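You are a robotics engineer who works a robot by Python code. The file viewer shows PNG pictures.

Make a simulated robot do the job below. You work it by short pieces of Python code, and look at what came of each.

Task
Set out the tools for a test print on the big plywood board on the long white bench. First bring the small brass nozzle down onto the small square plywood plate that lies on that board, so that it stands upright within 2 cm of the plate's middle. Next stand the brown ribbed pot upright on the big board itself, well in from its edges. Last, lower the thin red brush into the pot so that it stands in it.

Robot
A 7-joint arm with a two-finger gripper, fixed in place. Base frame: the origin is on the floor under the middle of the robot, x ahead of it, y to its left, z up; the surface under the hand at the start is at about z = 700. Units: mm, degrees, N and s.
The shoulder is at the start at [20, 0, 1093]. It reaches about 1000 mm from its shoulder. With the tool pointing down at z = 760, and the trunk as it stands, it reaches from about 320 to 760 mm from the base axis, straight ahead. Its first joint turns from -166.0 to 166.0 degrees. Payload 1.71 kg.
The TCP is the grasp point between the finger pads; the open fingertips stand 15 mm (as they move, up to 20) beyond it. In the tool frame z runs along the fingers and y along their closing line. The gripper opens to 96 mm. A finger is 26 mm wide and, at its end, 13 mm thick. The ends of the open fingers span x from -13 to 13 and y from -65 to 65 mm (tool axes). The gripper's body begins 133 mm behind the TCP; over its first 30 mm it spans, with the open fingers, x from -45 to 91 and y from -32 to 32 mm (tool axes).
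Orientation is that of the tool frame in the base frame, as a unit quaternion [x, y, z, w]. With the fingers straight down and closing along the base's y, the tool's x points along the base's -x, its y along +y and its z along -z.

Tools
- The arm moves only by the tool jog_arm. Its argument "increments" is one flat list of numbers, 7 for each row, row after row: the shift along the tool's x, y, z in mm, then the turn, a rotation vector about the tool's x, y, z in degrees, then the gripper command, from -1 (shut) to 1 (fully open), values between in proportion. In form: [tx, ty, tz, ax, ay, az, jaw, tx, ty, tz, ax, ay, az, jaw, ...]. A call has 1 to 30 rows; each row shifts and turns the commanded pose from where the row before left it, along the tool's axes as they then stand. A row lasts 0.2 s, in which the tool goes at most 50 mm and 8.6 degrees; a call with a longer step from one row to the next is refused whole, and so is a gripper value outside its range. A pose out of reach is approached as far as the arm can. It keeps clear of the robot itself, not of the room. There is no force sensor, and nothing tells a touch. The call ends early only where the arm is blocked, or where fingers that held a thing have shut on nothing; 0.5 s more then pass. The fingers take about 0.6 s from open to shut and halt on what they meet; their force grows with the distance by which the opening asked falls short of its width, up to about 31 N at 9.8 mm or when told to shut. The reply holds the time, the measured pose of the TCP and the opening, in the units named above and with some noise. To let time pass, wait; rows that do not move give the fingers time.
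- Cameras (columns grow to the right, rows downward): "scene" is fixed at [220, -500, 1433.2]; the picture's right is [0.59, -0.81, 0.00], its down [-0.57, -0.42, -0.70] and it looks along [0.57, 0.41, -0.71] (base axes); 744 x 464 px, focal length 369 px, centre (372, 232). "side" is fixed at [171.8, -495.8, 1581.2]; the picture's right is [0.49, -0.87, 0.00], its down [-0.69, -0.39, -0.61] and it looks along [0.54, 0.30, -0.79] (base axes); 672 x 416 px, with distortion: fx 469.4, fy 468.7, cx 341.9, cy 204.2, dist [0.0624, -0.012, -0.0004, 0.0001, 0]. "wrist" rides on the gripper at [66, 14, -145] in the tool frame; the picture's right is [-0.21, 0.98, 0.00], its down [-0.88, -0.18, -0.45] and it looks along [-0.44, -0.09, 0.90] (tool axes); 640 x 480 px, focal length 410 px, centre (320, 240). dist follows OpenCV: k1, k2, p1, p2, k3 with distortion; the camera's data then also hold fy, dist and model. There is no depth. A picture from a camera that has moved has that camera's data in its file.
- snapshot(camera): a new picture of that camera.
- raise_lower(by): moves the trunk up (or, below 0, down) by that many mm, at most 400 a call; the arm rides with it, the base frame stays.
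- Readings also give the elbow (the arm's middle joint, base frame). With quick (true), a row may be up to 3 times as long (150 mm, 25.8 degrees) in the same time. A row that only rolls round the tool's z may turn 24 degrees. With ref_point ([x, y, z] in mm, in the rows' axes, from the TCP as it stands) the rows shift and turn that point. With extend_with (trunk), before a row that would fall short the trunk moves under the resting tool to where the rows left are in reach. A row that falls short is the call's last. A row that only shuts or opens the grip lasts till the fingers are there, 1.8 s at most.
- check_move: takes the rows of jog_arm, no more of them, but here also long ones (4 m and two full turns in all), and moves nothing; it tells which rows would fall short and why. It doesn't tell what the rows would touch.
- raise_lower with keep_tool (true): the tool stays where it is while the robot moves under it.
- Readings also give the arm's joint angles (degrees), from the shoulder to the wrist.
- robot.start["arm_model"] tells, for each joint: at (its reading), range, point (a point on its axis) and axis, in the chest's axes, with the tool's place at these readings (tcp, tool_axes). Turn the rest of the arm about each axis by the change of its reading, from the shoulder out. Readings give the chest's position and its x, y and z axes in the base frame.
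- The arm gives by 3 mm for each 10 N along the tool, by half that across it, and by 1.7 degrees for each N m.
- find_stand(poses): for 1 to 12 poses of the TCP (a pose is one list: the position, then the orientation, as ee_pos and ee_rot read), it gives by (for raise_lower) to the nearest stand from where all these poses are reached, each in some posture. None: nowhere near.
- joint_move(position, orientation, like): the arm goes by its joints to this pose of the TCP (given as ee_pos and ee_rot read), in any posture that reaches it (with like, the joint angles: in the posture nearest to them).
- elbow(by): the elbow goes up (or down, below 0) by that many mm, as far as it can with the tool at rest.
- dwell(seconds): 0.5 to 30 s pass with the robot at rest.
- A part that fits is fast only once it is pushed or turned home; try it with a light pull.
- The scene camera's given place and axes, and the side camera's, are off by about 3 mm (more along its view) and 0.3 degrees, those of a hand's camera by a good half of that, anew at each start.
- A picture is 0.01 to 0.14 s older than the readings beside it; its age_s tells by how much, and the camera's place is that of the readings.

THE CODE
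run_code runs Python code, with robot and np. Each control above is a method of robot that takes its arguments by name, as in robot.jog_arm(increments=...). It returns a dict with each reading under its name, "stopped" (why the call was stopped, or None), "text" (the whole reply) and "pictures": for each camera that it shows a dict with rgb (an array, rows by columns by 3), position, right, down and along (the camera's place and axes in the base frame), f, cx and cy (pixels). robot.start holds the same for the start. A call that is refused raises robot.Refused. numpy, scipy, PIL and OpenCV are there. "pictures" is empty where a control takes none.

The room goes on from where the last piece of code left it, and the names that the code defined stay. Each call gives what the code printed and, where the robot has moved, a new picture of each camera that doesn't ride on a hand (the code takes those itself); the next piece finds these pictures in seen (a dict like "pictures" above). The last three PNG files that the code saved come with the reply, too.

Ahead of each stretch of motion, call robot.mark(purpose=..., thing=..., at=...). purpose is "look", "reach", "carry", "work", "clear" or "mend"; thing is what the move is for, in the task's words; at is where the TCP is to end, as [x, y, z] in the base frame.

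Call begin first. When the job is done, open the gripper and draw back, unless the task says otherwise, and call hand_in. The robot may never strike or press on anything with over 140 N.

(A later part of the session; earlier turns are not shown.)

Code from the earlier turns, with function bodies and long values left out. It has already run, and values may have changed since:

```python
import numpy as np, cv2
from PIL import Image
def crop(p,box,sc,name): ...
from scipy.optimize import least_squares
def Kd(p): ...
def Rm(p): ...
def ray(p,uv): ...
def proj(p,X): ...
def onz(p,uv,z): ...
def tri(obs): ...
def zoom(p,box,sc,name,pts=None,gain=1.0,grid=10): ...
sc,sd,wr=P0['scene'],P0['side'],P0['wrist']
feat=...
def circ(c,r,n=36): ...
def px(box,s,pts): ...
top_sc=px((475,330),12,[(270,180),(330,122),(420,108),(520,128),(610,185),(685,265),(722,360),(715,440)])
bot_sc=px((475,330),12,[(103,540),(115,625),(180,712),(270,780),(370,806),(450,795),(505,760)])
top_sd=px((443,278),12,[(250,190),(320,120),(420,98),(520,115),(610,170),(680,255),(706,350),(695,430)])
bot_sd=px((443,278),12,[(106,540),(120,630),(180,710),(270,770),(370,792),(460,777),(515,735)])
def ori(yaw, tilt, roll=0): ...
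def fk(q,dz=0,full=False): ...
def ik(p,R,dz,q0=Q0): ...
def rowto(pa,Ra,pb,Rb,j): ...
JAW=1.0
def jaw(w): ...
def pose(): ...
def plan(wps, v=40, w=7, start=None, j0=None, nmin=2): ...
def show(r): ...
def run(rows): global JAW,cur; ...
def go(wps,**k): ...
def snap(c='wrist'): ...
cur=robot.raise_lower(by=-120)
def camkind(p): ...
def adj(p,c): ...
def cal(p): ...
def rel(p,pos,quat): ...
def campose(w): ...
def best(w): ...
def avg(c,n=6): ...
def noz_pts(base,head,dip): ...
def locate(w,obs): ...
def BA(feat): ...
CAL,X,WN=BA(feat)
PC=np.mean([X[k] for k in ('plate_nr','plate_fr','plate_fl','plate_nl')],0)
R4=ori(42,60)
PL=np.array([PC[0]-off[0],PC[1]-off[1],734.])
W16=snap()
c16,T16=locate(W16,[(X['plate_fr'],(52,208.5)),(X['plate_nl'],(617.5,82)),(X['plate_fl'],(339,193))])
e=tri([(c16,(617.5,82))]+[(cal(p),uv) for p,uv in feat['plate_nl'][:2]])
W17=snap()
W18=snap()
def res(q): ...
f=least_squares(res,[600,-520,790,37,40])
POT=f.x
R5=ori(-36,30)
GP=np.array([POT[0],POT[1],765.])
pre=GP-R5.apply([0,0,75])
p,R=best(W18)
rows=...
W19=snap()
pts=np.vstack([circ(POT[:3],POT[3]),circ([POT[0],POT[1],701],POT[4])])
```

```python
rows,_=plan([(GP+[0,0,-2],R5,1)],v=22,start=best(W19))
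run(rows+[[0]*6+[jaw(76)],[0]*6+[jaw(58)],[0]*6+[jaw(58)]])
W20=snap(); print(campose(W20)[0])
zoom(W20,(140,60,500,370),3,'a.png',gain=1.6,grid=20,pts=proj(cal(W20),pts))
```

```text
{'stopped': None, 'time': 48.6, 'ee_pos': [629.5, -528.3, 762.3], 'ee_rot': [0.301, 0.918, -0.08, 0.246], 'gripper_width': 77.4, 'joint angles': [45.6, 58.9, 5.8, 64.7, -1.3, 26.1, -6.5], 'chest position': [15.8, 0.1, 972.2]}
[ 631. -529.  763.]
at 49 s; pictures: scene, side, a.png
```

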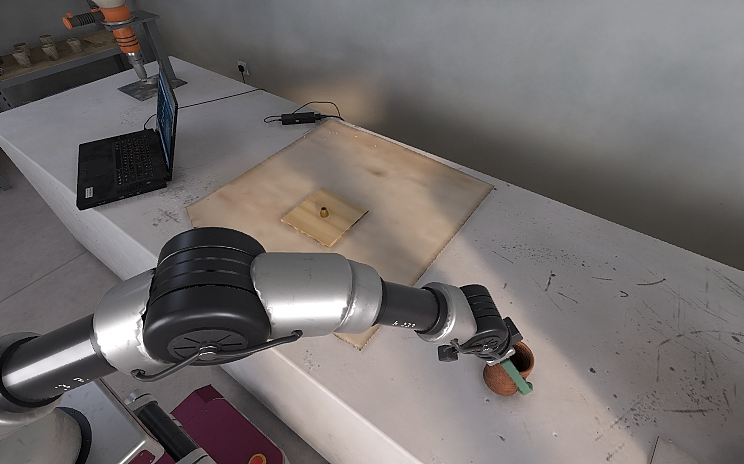

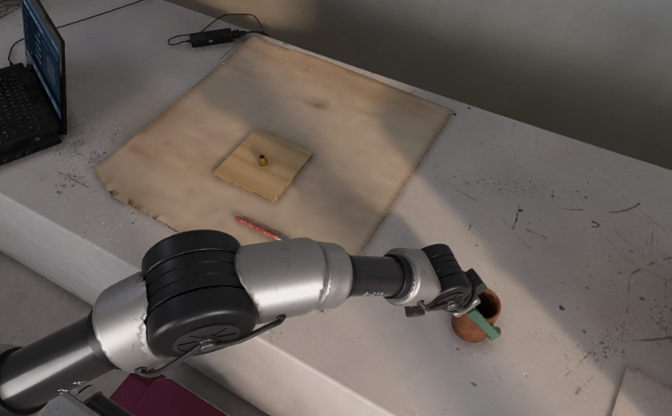

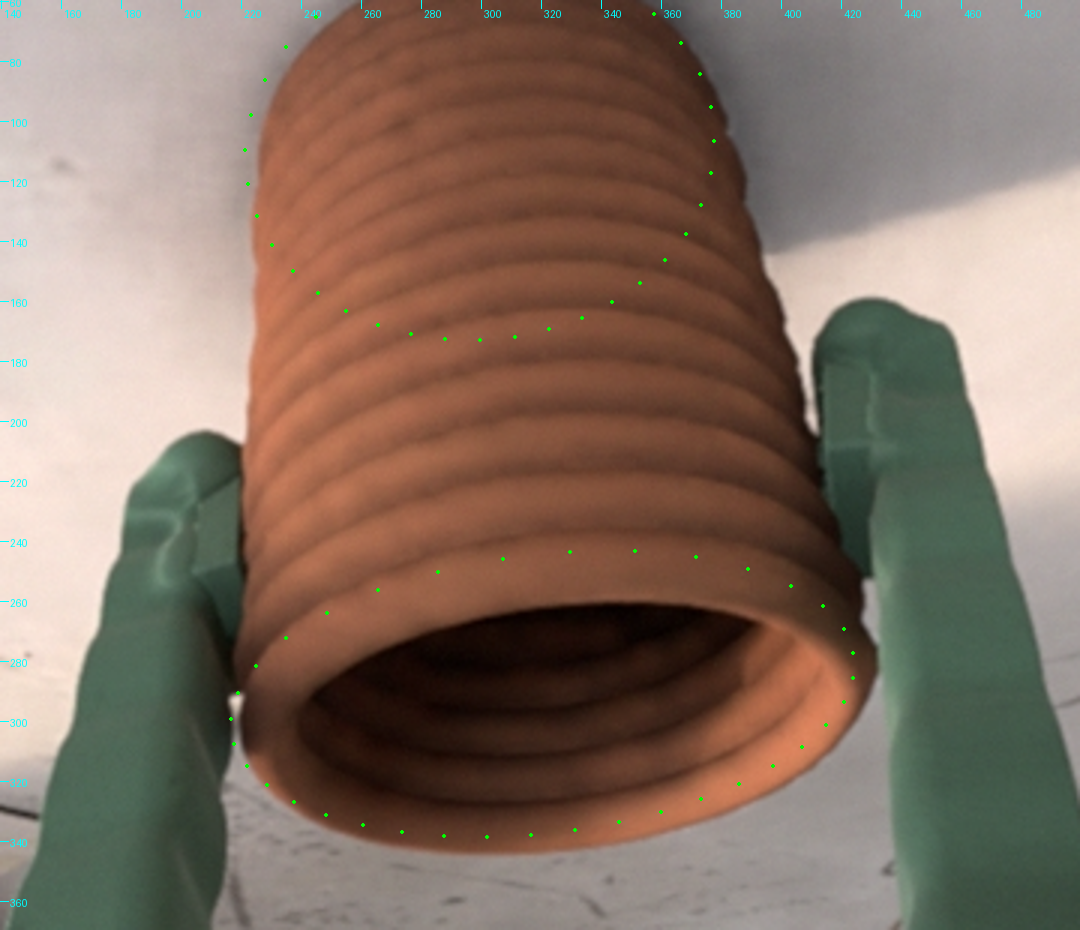

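```python
def shift(a,b,box):
    A=cv2.cvtColor(a['rgb'],cv2.COLOR_RGB2GRAY)[box[1]:box[3],box[0]:box[2]]; B=cv2.cvtColor(b['rgb'],cv2.COLOR_RGB2GRAY)
    m=cv2.matchTemplate(B,A,cv2.TM_CCOEFF_NORMED); _,s,_,l=cv2.minMaxLoc(m); return np.array(l)-box[:2],s
p,R=best(W20); ZG=p[2]; PS=np.array([790,-100,ZG+5.5]); R6=ori(-12,30)
robot.mark(purpose='carry',thing='brown ribbed pot',at=PS.tolist())
J=JAW
go([(p+[0,3,25],R5,J)],v=20,start=(p,R))
W21=snap(); d,s=shift(W20,W21,(235,230,415,325)); print(d,s)
if np.abs(d).max()<=2 and s>.9:
    go([([655,-460,812],ori(-32,30),J),([775,-140,812],ori(-14,30),J),(PS+[0,0,14],R6,J)],v=36,start=best(W21))
    W21=snap(); print(shift(W20,W21,(235,230,415,325)),campose(W21)[0])
zoom(W21,(0,0,640,480),2,'a.png',gain=1.4,grid=20,pts=proj(cal(W21),[X[k] for k in X if k.startswith('plate')]))
```

```text
4 rows: every row is in reach
{'stopped': None, 'time': 50.4, 'ee_pos': [629.0, -524.9, 787.5], 'ee_rot': [0.296, 0.919, -0.08, 0.246], 'gripper_width': 77.4, 'joint angles': [45.7, 56.4, 6.1, 65.3, -1.2, 28.0, -6.9], 'chest position': [16.0, 0.0, 972.2]}
err [-1.2  0.8 -0.1] [-0.1  0.   0.3]
[0 0] 0.9985392093658447
16 rows: every row is in reach
{'stopped': None, 'time': 54.1, 'ee_pos': [791.4, -96.9, 780.6], 'ee_rot': [0.1, 0.96, -0.026, 0.26], 'gripper_width': 77.4, 'joint angles': [6.8, 52.0, 0.4, 75.6, -7.5, 21.6, 11.6], 'chest position': [16.0, 0.0, 972.1]}
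err [ 1.4  3.1 -1.5] [ 0.1 -0.3  0.1]
(array([3, 0]), 0.9029366374015808) [791.  -97.8 780.9]
at 54 s; pictures: scene, side, a.png
```

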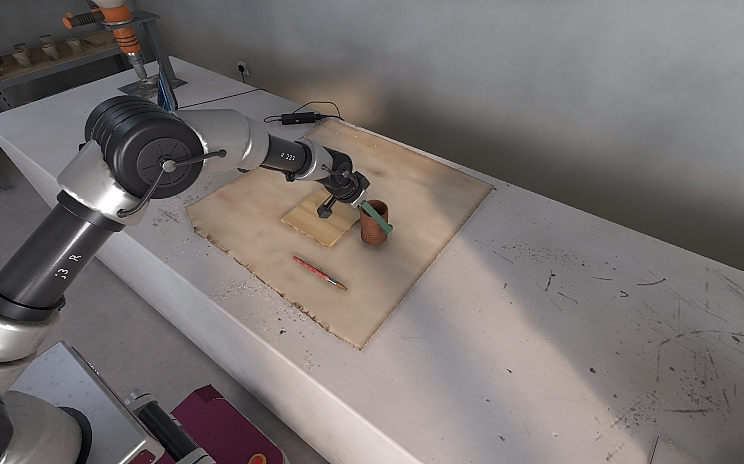

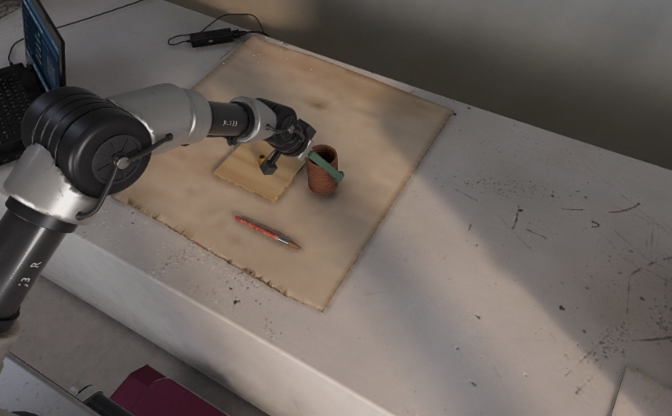

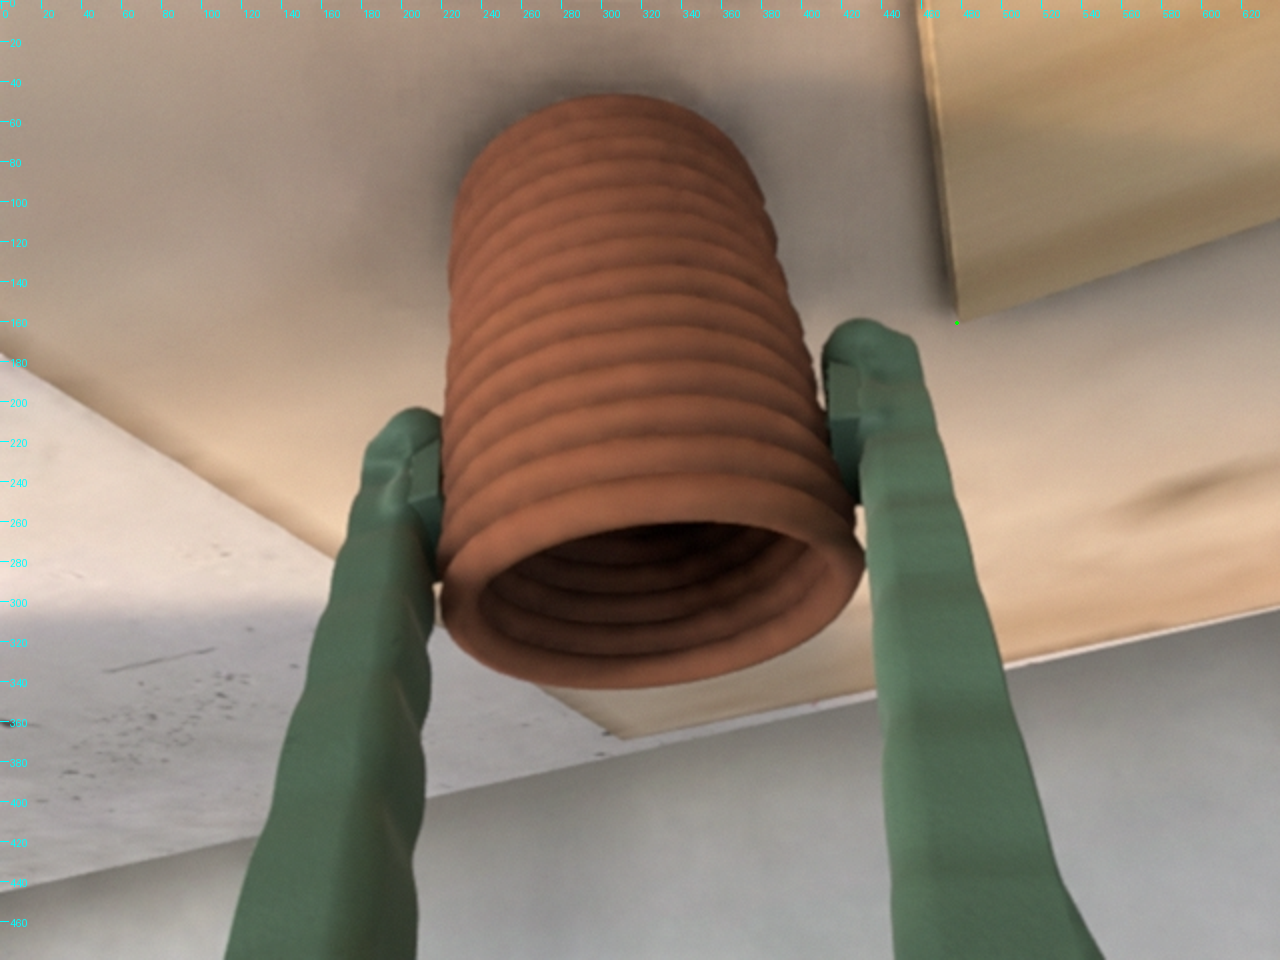

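```python
p,R=best(W21)
rows,_=plan([([p[0],p[1],767.4],R6,JAW)],v=7,start=(p,R))
run(rows+[[0]*6+[JAW]])
robot.mark(purpose='clear',thing='brown ribbed pot',at=[755.,-90.,835.])
run([[0]*6+[1]])
W22=snap(); print(shift(W21,W22,(235,230,415,325))); zoom(W22,(140,30,500,370),2,'a.png',gain=1.4,grid=20)
d,s=shift(W21,W22,(235,230,415,325)); assert np.abs(d).max()<8
p,R=best(W22)
R7=ori(-90,-4); pre=np.array([610.4,-84,765])
robot.mark(purpose='reach',thing='thin red brush',at=[610.4,-84.,726.5])
go([(p-R.apply([0,0,76]),R6,1),([650,-86,825],ori(-75,1),jaw(50)),(pre,R7,jaw(40))],v=32,w=8,start=(p,R))
W23=snap(); print(campose(W23)[0])
zoom(W23,(0,0,640,480),2,'b.png',gain=1.3,grid=20,pts=proj(cal(W23),[X[k] for k in X if k.startswith('br')or k.startswith('plate')]))
```

```text
{'stopped': None, 'time': 55.4, 'ee_pos': [789.3, -99.4, 769.1], 'ee_rot': [0.103, 0.961, -0.03, 0.255], 'gripper_width': 77.4, 'joint angles': [6.2, 53.1, -0.4, 75.2, -7.5, 21.4, 12.3], 'chest position': [16.1, 0.1, 972.1]}
{'stopped': None, 'time': 55.9, 'ee_pos': [789.6, -99.4, 769.2], 'ee_rot': [0.103, 0.96, -0.033, 0.257], 'gripper_width': 95.9, 'joint angles': [5.7, 53.0, -1.0, 75.4, -7.7, 20.9, 12.7], 'chest position': [16.1, 0.0, 972.2]}
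(array([-7, -6]), 0.9820846915245056)
16 rows: every row is in reach
{'stopped': None, 'time': 60.3, 'ee_pos': [610.1, -85.1, 764.6], 'ee_rot': [0.707, 0.707, 0.027, -0.025], 'gripper_width': 40.3, 'joint angles': [1.5, 45.1, -13.8, 88.6, 18.9, 48.5, 65.8], 'chest position': [16.0, 0.1, 972.1]}
err [-0.3 -1.1 -0.4] [ 0.2 -0.2 -0. ]
[610.7 -85.5 764. ]
at 60 s; pictures: scene, side, a.png, b.png
```

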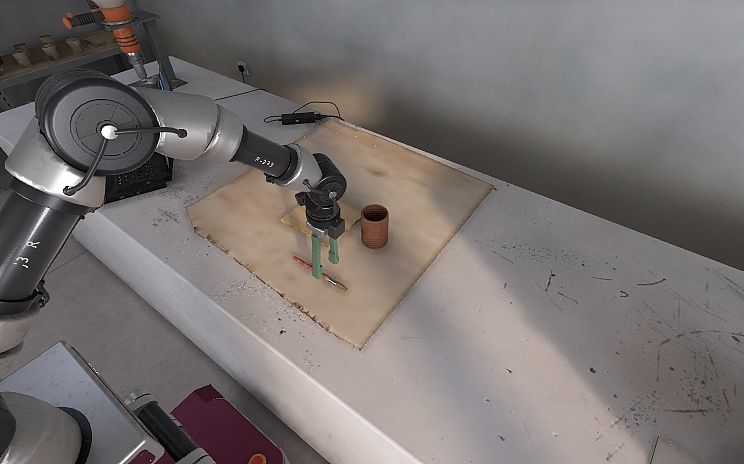

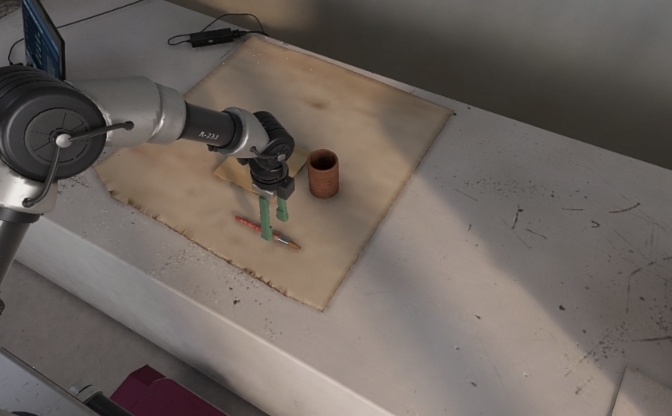

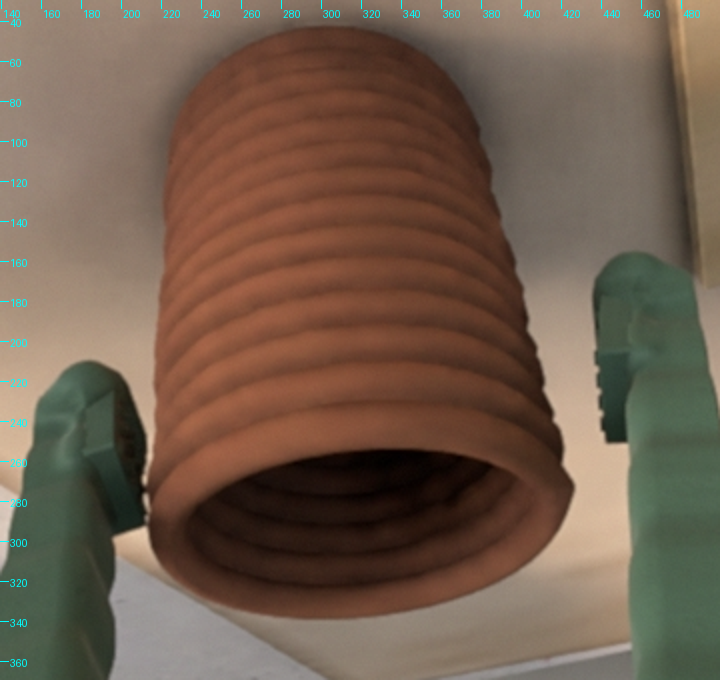

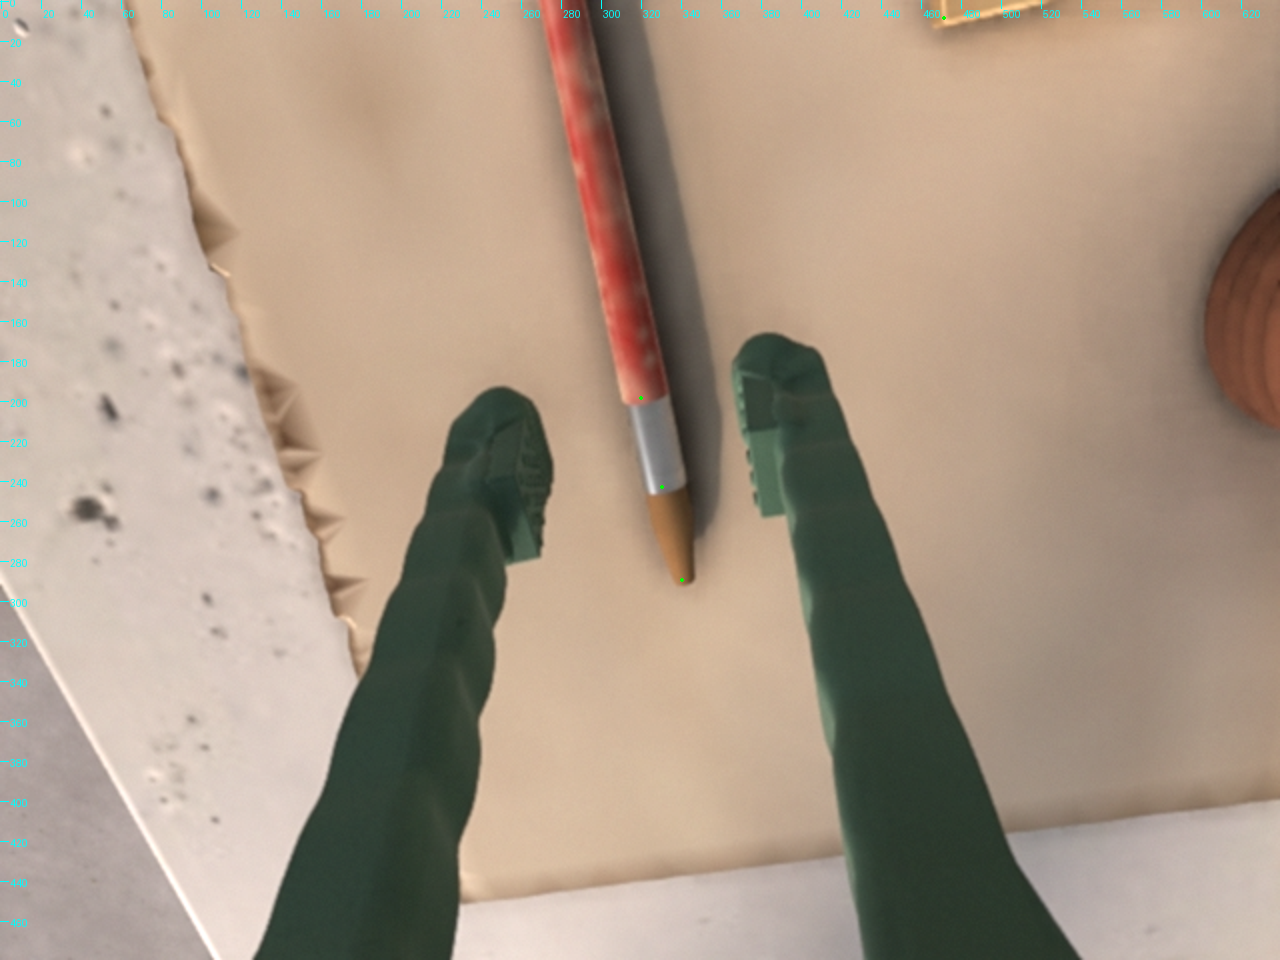

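```python
c23=cal(W23); A=onz(c23,(322,199.5),711); B=onz(c23,(285,5),710); print(A,B,np.degrees(np.arctan2(*(A-B)[1::-1])))
G=np.array([A[0],-85.,725.8])
rows,_=plan([(G,R7,jaw(34))],v=14,start=best(W23))
run(rows+[[0]*6+[jaw(18)],[0]*6+[jaw(5)],[0]*6+[jaw(5)]])
W24=snap(); print(campose(W24)[0]); zoom(W24,(200,60,440,340),3,'a.png',gain=1.4)
p,R=best(W24); TB=(p,R)
robot.mark(purpose='carry',thing='thin red brush',at=[790.,-100.,835.])
if cur['gripper_width']>7:
    go([(p+[0,0,16],R7,JAW)],v=14,start=(p,R))
    W25=snap(); zoom(W25,(200,60,440,340),3,'b.png',gain=1.4)
s2,d2=avg('scene'),avg('side')
PN=np.array([789,-101.])
pts=np.vstack([circ([*PN,802],POT[3]),circ([*PN,707],POT[4])])
zoom(d2,(295,140,355,205),14,'c.png',gain=1.5,grid=5,pts=proj(cal(d2),pts))
```

```text
[611.  -90.4 711. ] [612.8  -0.6 710. ] -91.11522496205518
{'stopped': None, 'time': 62.8, 'ee_pos': [612.0, -85.3, 726.9], 'ee_rot': [0.707, 0.707, 0.025, -0.027], 'gripper_width': 11.7, 'joint angles': [1.9, 48.9, -12.9, 88.3, 19.8, 45.5, 65.1], 'chest position': [16.0, 0.1, 972.1]}
[612.8 -84.  727.2]
3 rows: every row is in reach
{'stopped': None, 'time': 63.7, 'ee_pos': [611.6, -82.6, 743.1], 'ee_rot': [0.707, 0.707, 0.023, -0.024], 'gripper_width': 11.7, 'joint angles': [1.2, 47.2, -13.6, 88.5, 19.3, 46.6, 65.8], 'chest position': [15.9, 0.2, 972.1]}
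err [-0.8  2.1  0.1] [-0.2  0.1  0. ]
at 64 s; pictures: scene, side, a.png, b.png, c.png
```

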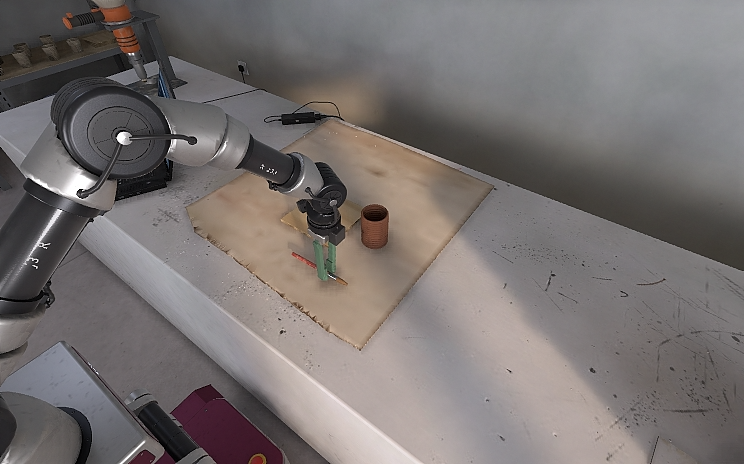

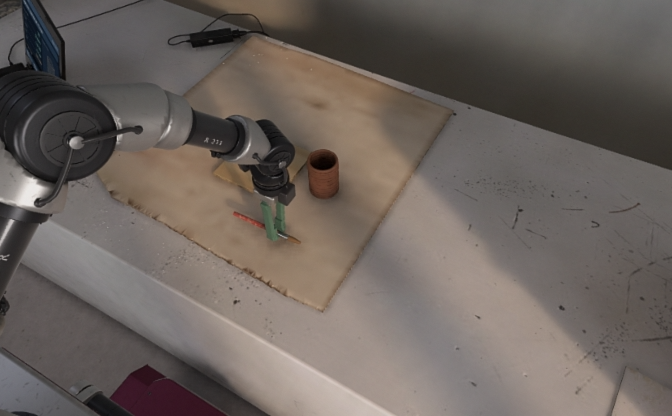

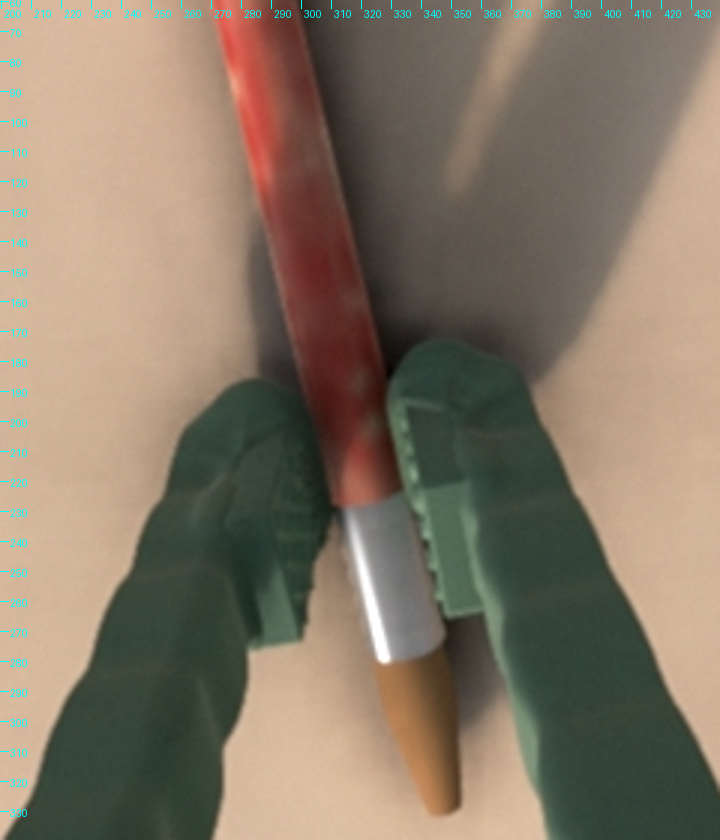

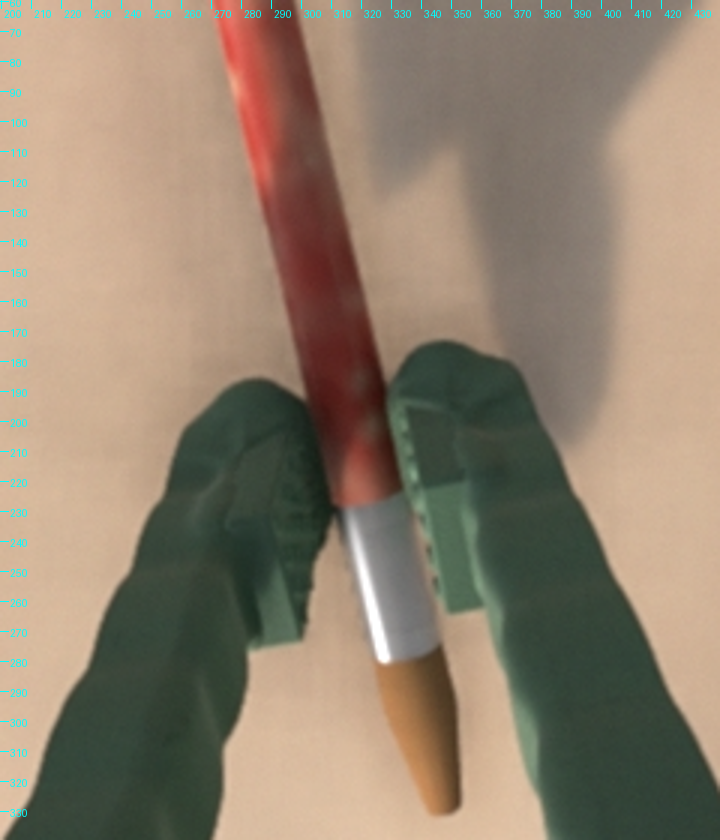

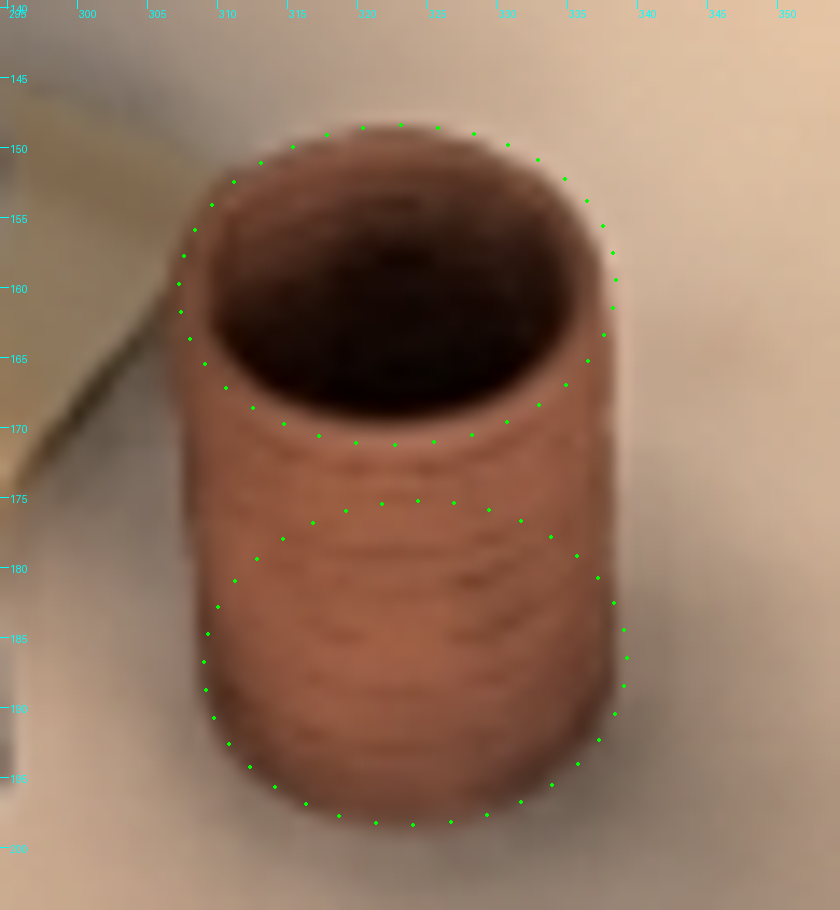

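```python
PN=np.array([788.3,-100.])
E=R7.inv().apply(np.array([TB[0][0],31,709.3])-TB[0]); print(E)
R8=ori(-50,77); hd=np.array([np.cos(np.radians(-50)),np.sin(np.radians(-50))])
def tcp_for(e,R): return np.array(e,float)-R.apply(E)
top=tcp_for([*PN,826],R8); fin=tcp_for([*(PN+2*hd),715],R8); print(top,fin)
J=JAW; p,R=best(W25)
rows,ps=plan([([622,-86,810],ori(-87,8),J),([735,-104,950],ori(-58,66),J),(top,R8,J)],w=7,start=(p,R))
for a,b in ps: print(a,a+b.apply(E),a+b.apply([91,14,-140]))
rows2,_=plan([(fin,R8,J)],v=22,start=(top,R8))
c=robot.check_move(increments=[float(x) for r in rows+rows2 for x in r])['text']; print(len(rows),c)
assert 'every row' in c
robot.mark(purpose='carry',thing='thin red brush',at=fin.tolist())
run(rows); print(cur['elbow'])
W26=snap(); p,R=best(W26); print(p,p+R.apply(E))
zoom(W26,(200,0,440,340),3,'a.png',gain=1.4)
s3,d3=avg('scene'),avg('side')
pts=np.vstack([circ([*PN,802],POT[3]),p+R.apply(E)])
zoom(d3,(280,70,370,205),7,'b.png',gain=1.5,pts=proj(cal(d3),pts))
zoom(s3,(335,120,425,255),7,'c.png',gain=1.3,pts=proj(cal(s3),pts))
```

```text
[114.1   0.   25.8]
[ 788.7 -100.4  943. ] [ 790. -102.  832.]
[613.2 -83.2 755.3] [612.1  31.8 733.3] [626.6   3.4 898.2]
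[616.4 -84.3 780.3] [613.4  28.8 750.4] [627.7  12.  916.9]
[622.5 -86.1 811.6] [616.5  22.8 769.4] [630.1  25.  936.8]
[629.8 -88.2 834.1] [620.3  15.6 781. ] [628.1  35.  947.7]
[638.  -90.5 855.7] [625.5   7.  792.1] [626.7  43.2 956.1]
[647.  -92.9 875.9] [632.2  -3.  802.5] [626.2  49.3 962. ]
[657.  -95.4 894.5] [640.6 -14.  812. ] [626.8  53.5 965.2]
[668.  -97.7 911. ] [650.7 -25.9 820.3] [628.6  55.8 965.4]
[680.1 -99.9 925.1] [662.6 -38.3 827.2] [631.9  56.2 962.6]
[ 693.4 -101.7  936.4] [676.4 -51.1 832.3] [636.9  54.8 956.6]
[ 707.9 -103.   944.6] [692.2 -63.9 835.4] [643.7  51.7 947.2]
[ 723.8 -103.8  949.1] [710.  -76.5 836.2] [652.5  47.1 934.3]
[ 741.8 -103.8  949.8] [731.4 -87.7 834.4] [663.4  40.9 918.4]
[ 763.8 -102.5  947.5] [758.2 -94.3 830.9] [679.   35.1 903.1]
[ 780.4 -101.1  944.7] [778.2 -98.1 827.8] [691.9  31.  891.8]
[ 788.7 -100.4  943. ] [ 788.3 -100.   826. ] [698.5  28.7 885.8]
16 every row is in reach
{'stopped': None, 'time': 67.5, 'ee_pos': [788.2, -102.7, 943.1], 'ee_rot': [0.332, 0.708, -0.261, 0.566], 'gripper_width': 11.7, 'joint angles': [-44.8, 71.0, -71.1, 85.4, -34.3, 15.5, 108.0], 'chest position': [16.2, 0.1, 972.7]}
[317.6, 245.5, 1092.6]
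[ 788.  -102.2  942.8] [ 788.3 -101.5  825.8]
at 68 s; pictures: scene, side, a.png, b.png, c.png
```

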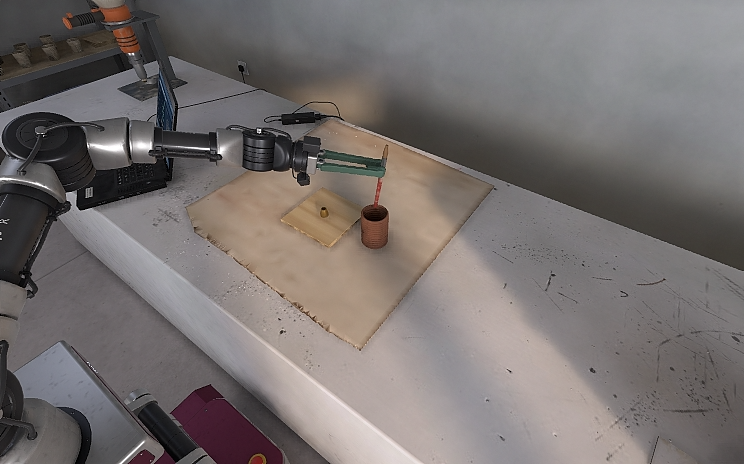

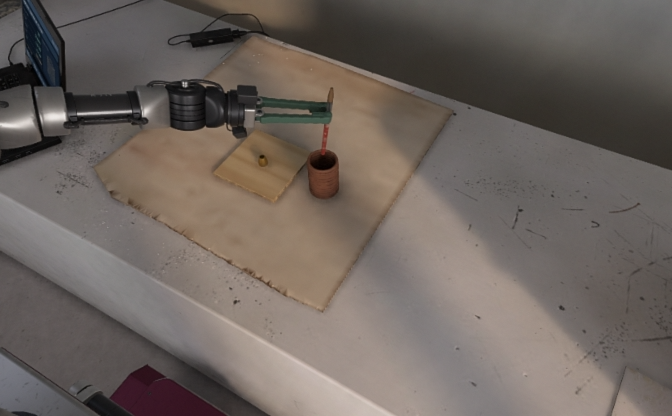

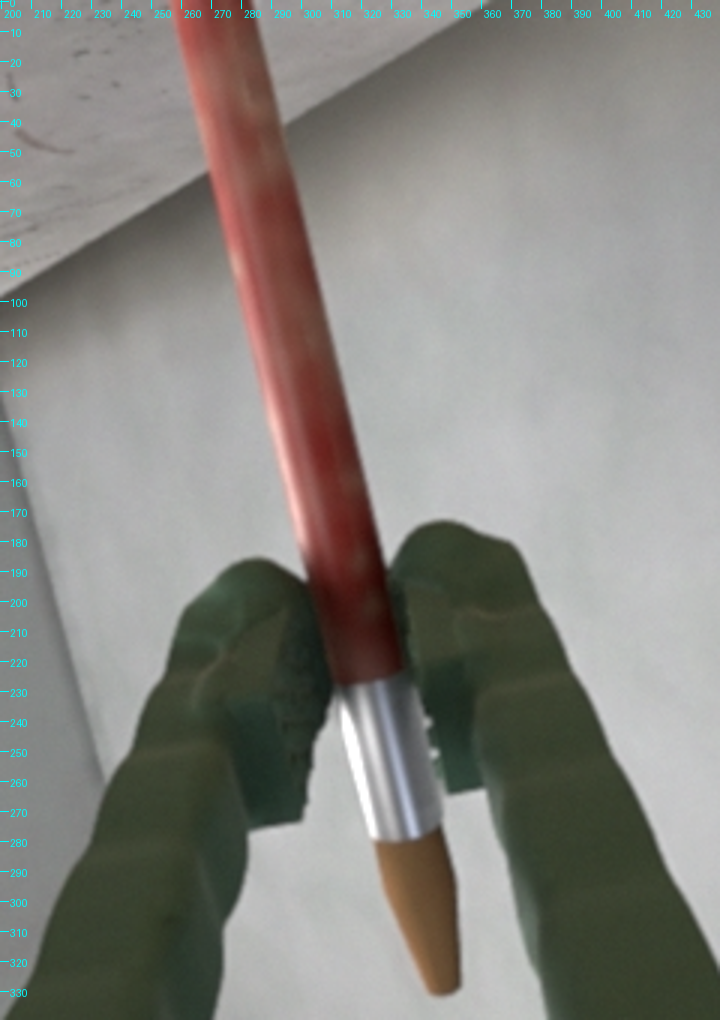

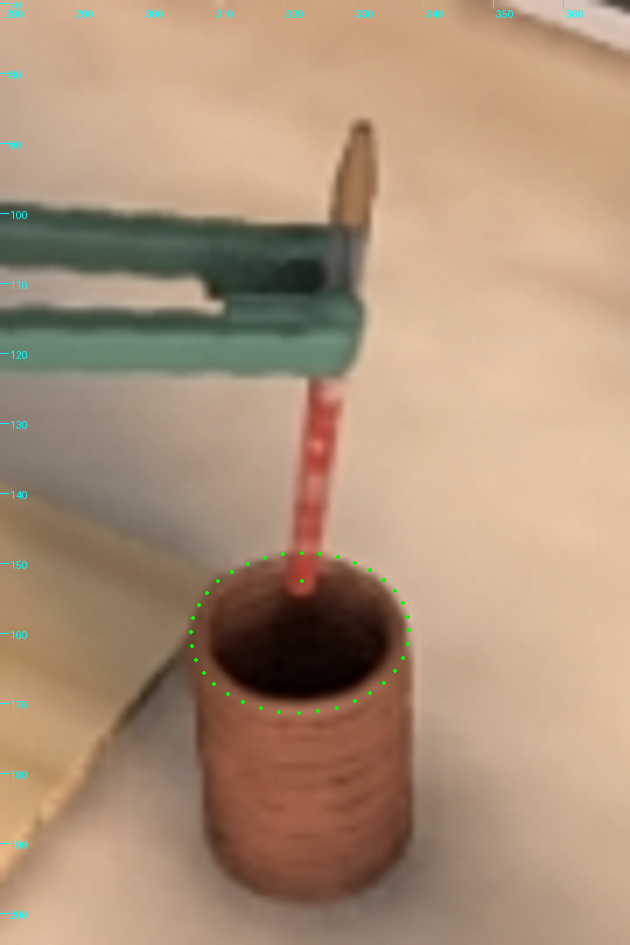

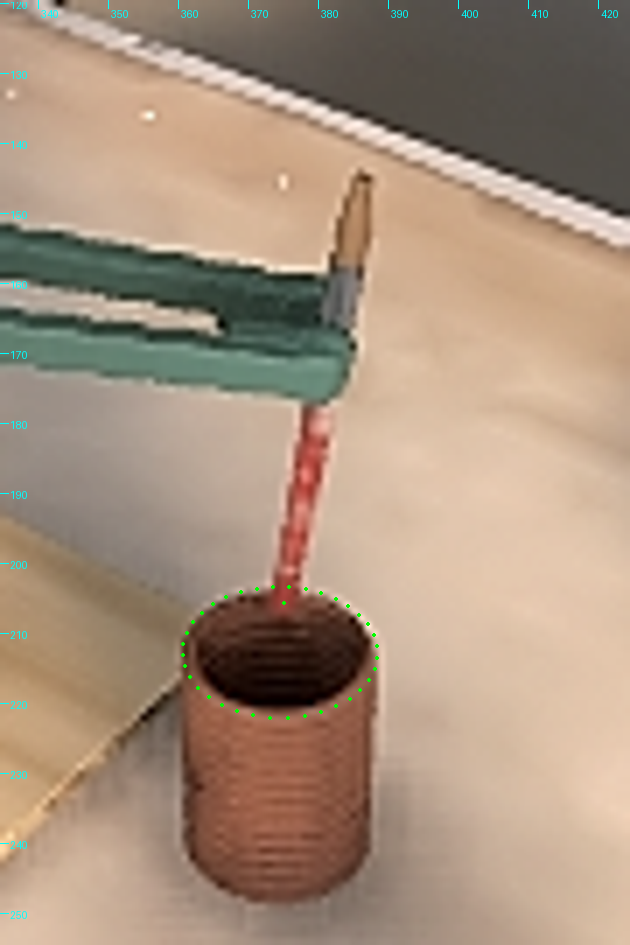

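```python
go([(fin,R8,JAW)],v=22,start=best(W26))
W27=snap(); p,R=best(W27); print(p,p+R.apply(E))
zoom(W27,(200,0,440,340),3,'a.png',gain=1.4)
d3=avg('side'); zoom(d3,(280,100,370,205),8,'b.png',gain=1.5)
```

```text
8 rows: every row is in reach
{'stopped': None, 'time': 69.5, 'ee_pos': [791.3, -102.6, 833.6], 'ee_rot': [0.331, 0.711, -0.263, 0.562], 'gripper_width': 11.7, 'joint angles': [-44.0, 84.1, -71.2, 83.2, -29.1, 13.7, 114.7], 'chest position': [16.1, 0.2, 972.6]}
err [ 1.3 -0.6  1.6] [ 0.2  0.3 -0. ]
[ 790.5 -102.8  833.6] [ 789.6 -102.1  716.6]
at 69 s; pictures: scene, side, a.png, b.png
```

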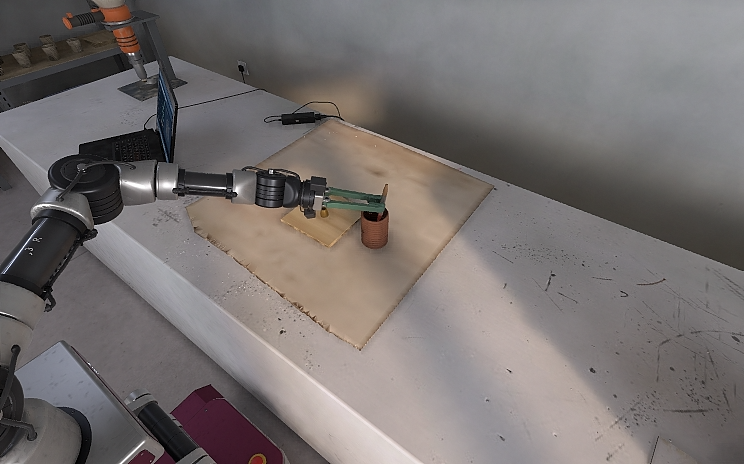

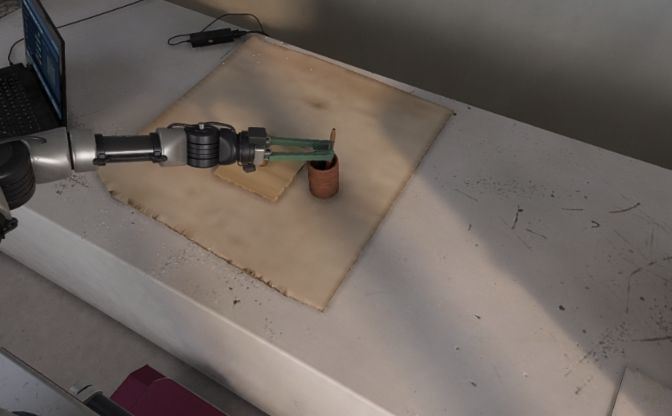

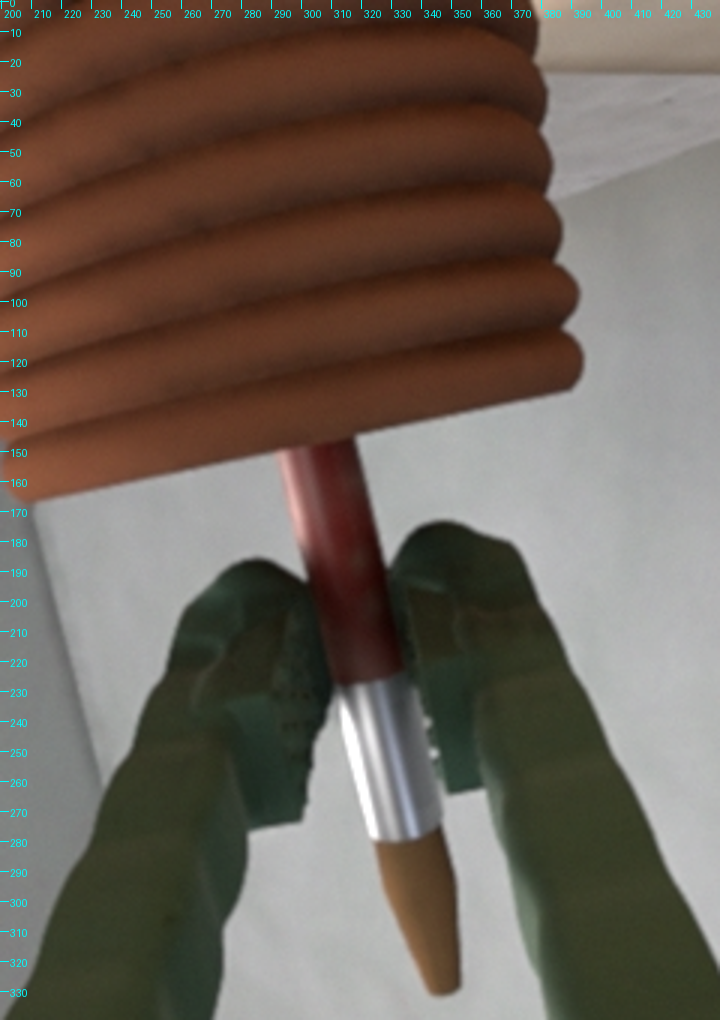

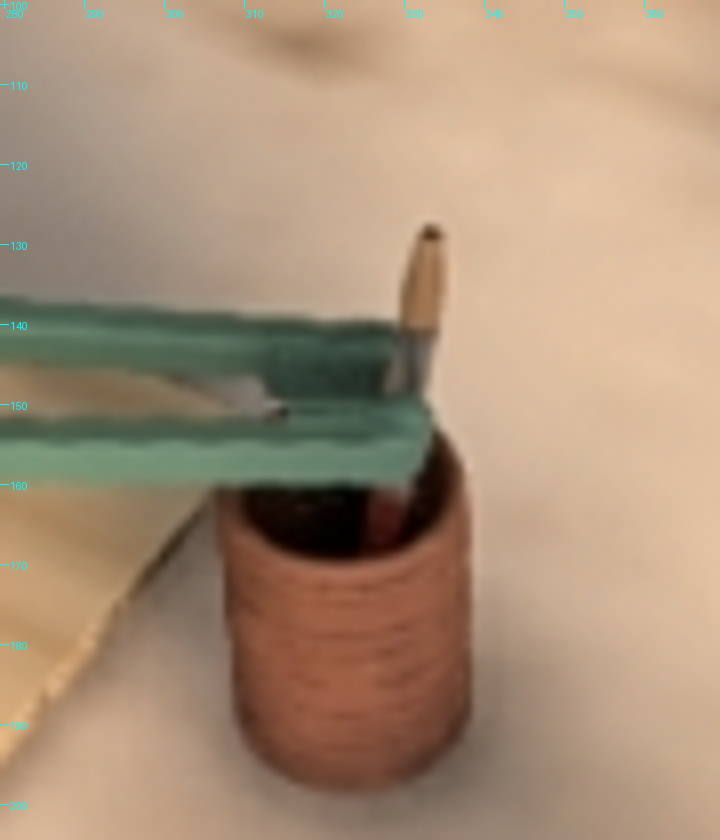

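```python
run([rowto(p,R,p+[0,0,-3.5],R,JAW),[0]*6+[JAW]])
back=p+np.r_[-hd*110,130]
robot.mark(purpose='clear',thing='thin red brush',at=back.tolist())
run([[0]*6+[jaw(50)]])
W28=snap(); zoom(W28,(180,60,460,340),3,'a.png',gain=1.4)
p,R=best(W28)
go([(p+np.r_[-hd*40,18],R8,jaw(70)),(back,ori(-50,66),1)],v=32,start=(p,R))
s4,d4=avg('scene'),avg('side')
zoom(d4,(200,110,360,210),7,'b.png',gain=1.4,pts=proj(cal(d4),[PC]))
zoom(s4,(270,165,410,260),8,'c.png',gain=1.2,pts=proj(cal(s4),[PC]))
```

```text
{'stopped': None, 'time': 70.2, 'ee_pos': [792.2, -102.9, 828.7], 'ee_rot': [0.331, 0.71, -0.264, 0.562], 'gripper_width': 11.7, 'joint angles': [-43.9, 84.6, -71.2, 83.0, -28.9, 13.6, 115.0], 'chest position': [16.1, 0.1, 972.6]}
{'stopped': None, 'time': 71.0, 'ee_pos': [790.1, -102.6, 830.0], 'ee_rot': [0.331, 0.708, -0.265, 0.565], 'gripper_width': 50.2, 'joint angles': [-44.1, 85.1, -71.6, 83.1, -28.8, 13.6, 115.4], 'chest position': [16.0, 0.1, 972.6]}
8 rows: every row is in reach
{'stopped': None, 'time': 73.2, 'ee_pos': [718.0, -18.1, 962.5], 'ee_rot': [0.354, 0.763, -0.227, 0.491], 'gripper_width': 93.8, 'joint angles': [-53.9, 53.4, -62.0, 93.8, -34.6, 25.4, 98.2], 'chest position': [16.9, 0.8, 970.5]}
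err [-1.8  0.5 -1.1] [0.4 0.3 0.3]
at 73 s; pictures: scene, side, a.png, b.png, c.png
```

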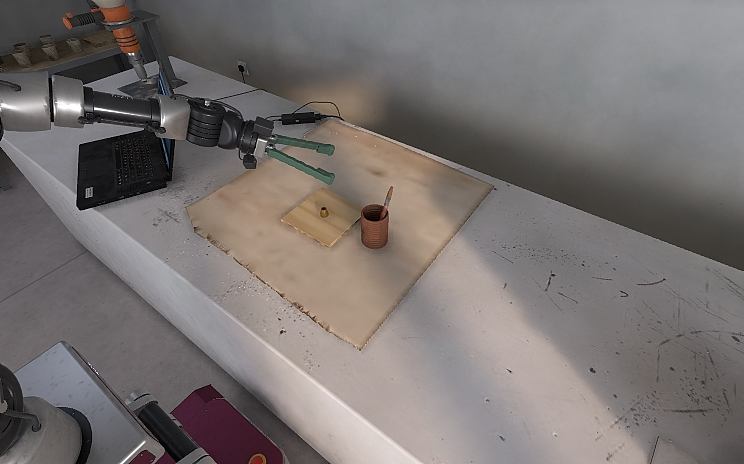

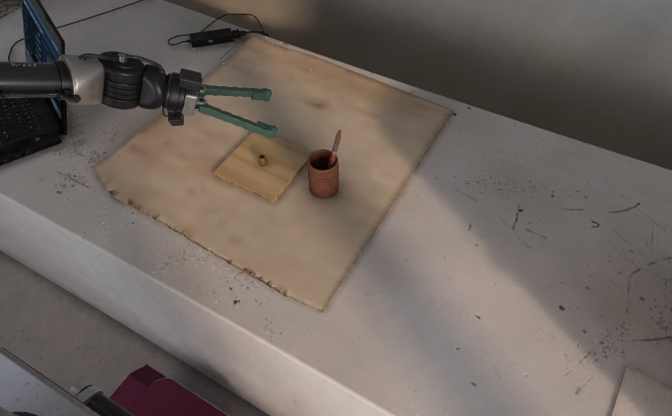

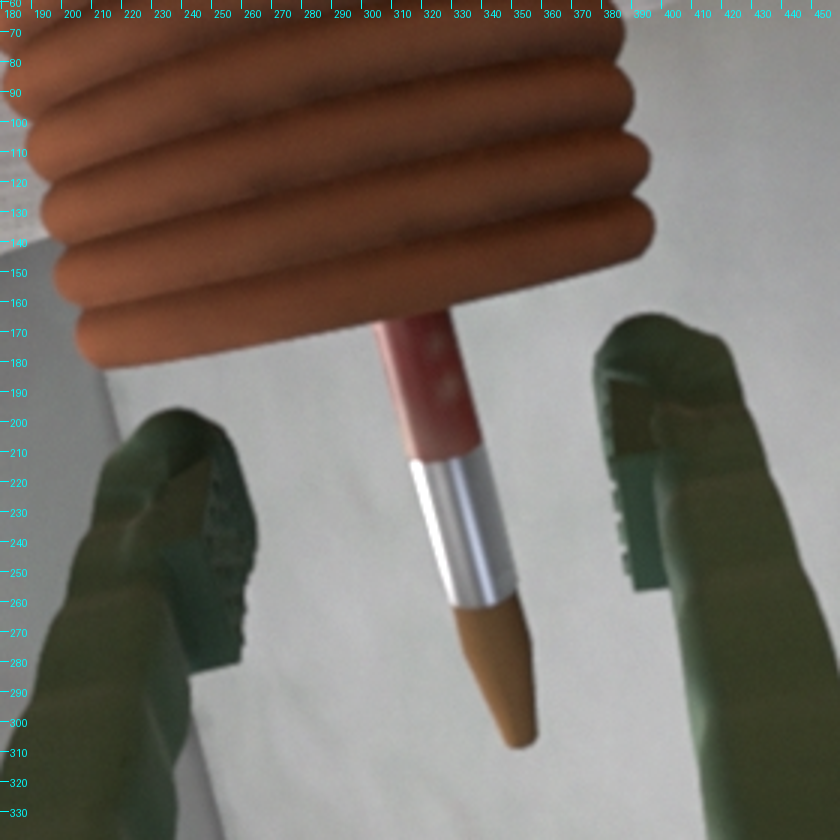

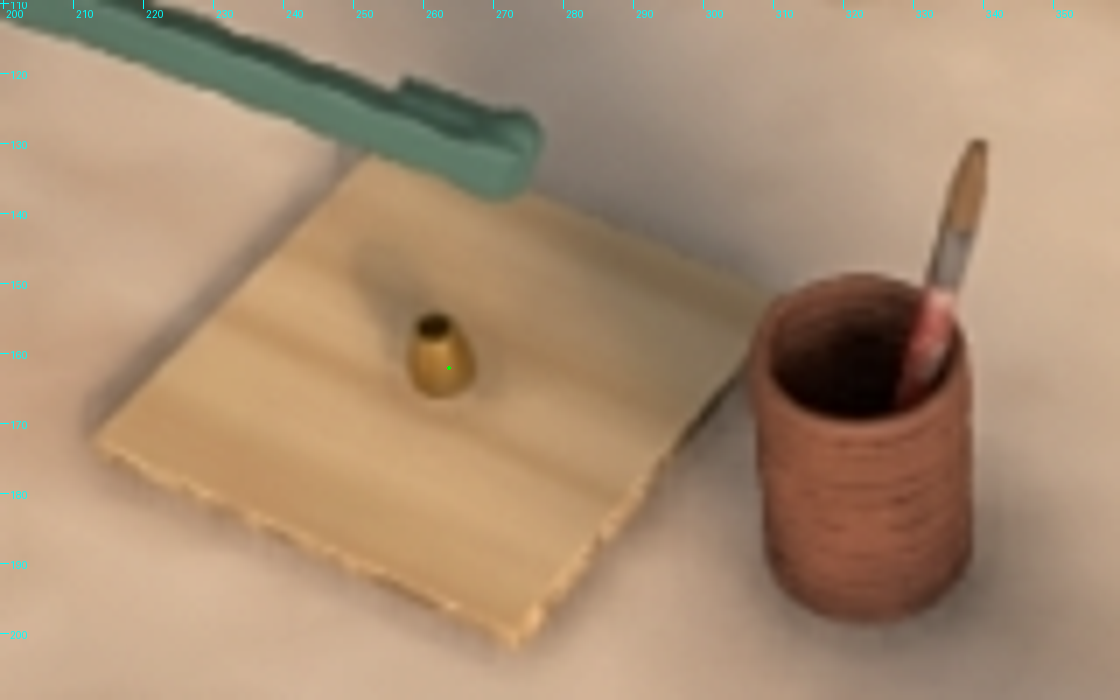

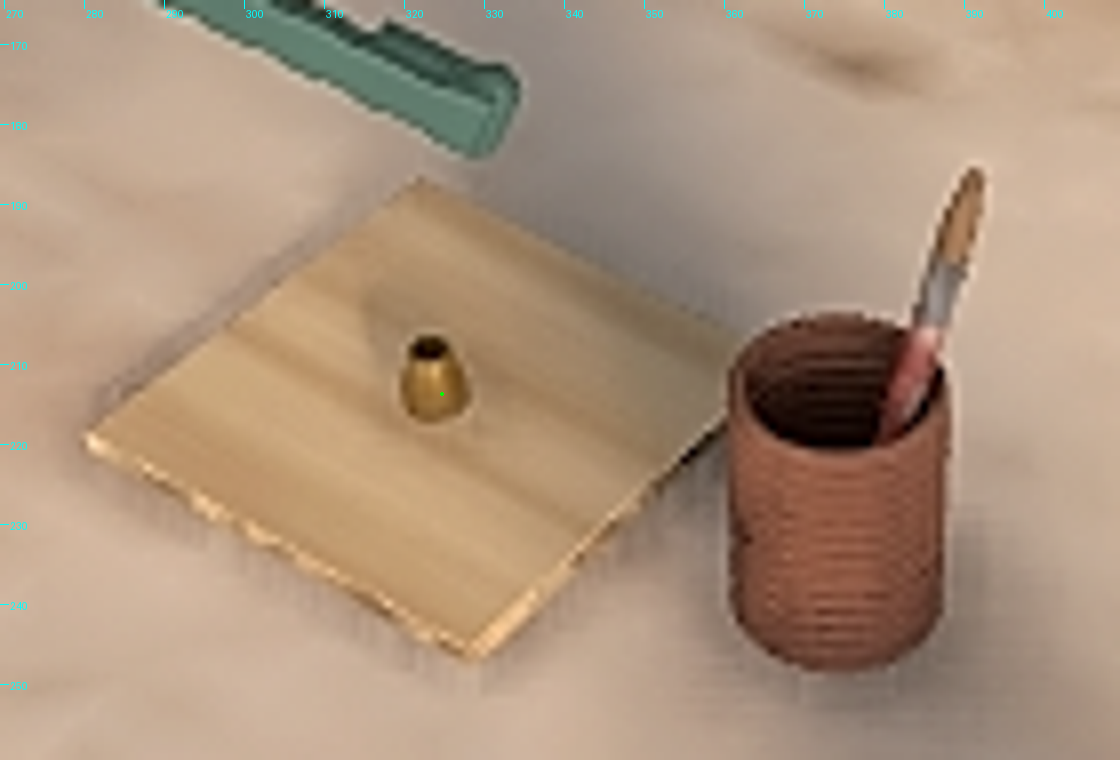

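```python
for p_,uv in ((d4,(261.4,156)),(s4,(323,208))):
    n=onz(cal(p_),uv,736.3); print(n,np.linalg.norm(n[:2]-PC[:2]))
print('pot to right edge',PN[1]+266,'to near edge',PN[0]-511,'gap to plate',-19-PN[1]-39)
df=np.abs(s4['rgb'].astype(float)*sc['rgb'].mean()/s4['rgb'].mean()-sc['rgb']).mean(2)
Image.fromarray(np.clip(df*4,0,255).astype(np.uint8)).resize((1116,696)).save('a.png')
```

```text
[777.4  70.6 736.3] 3.1285971012126375
[776.4  70.3 736.3] 4.06440027473491
pot to right edge 166.0 to near edge 277.29999999999995 gap to plate 42.0
at 73 s; pictures: a.png
```

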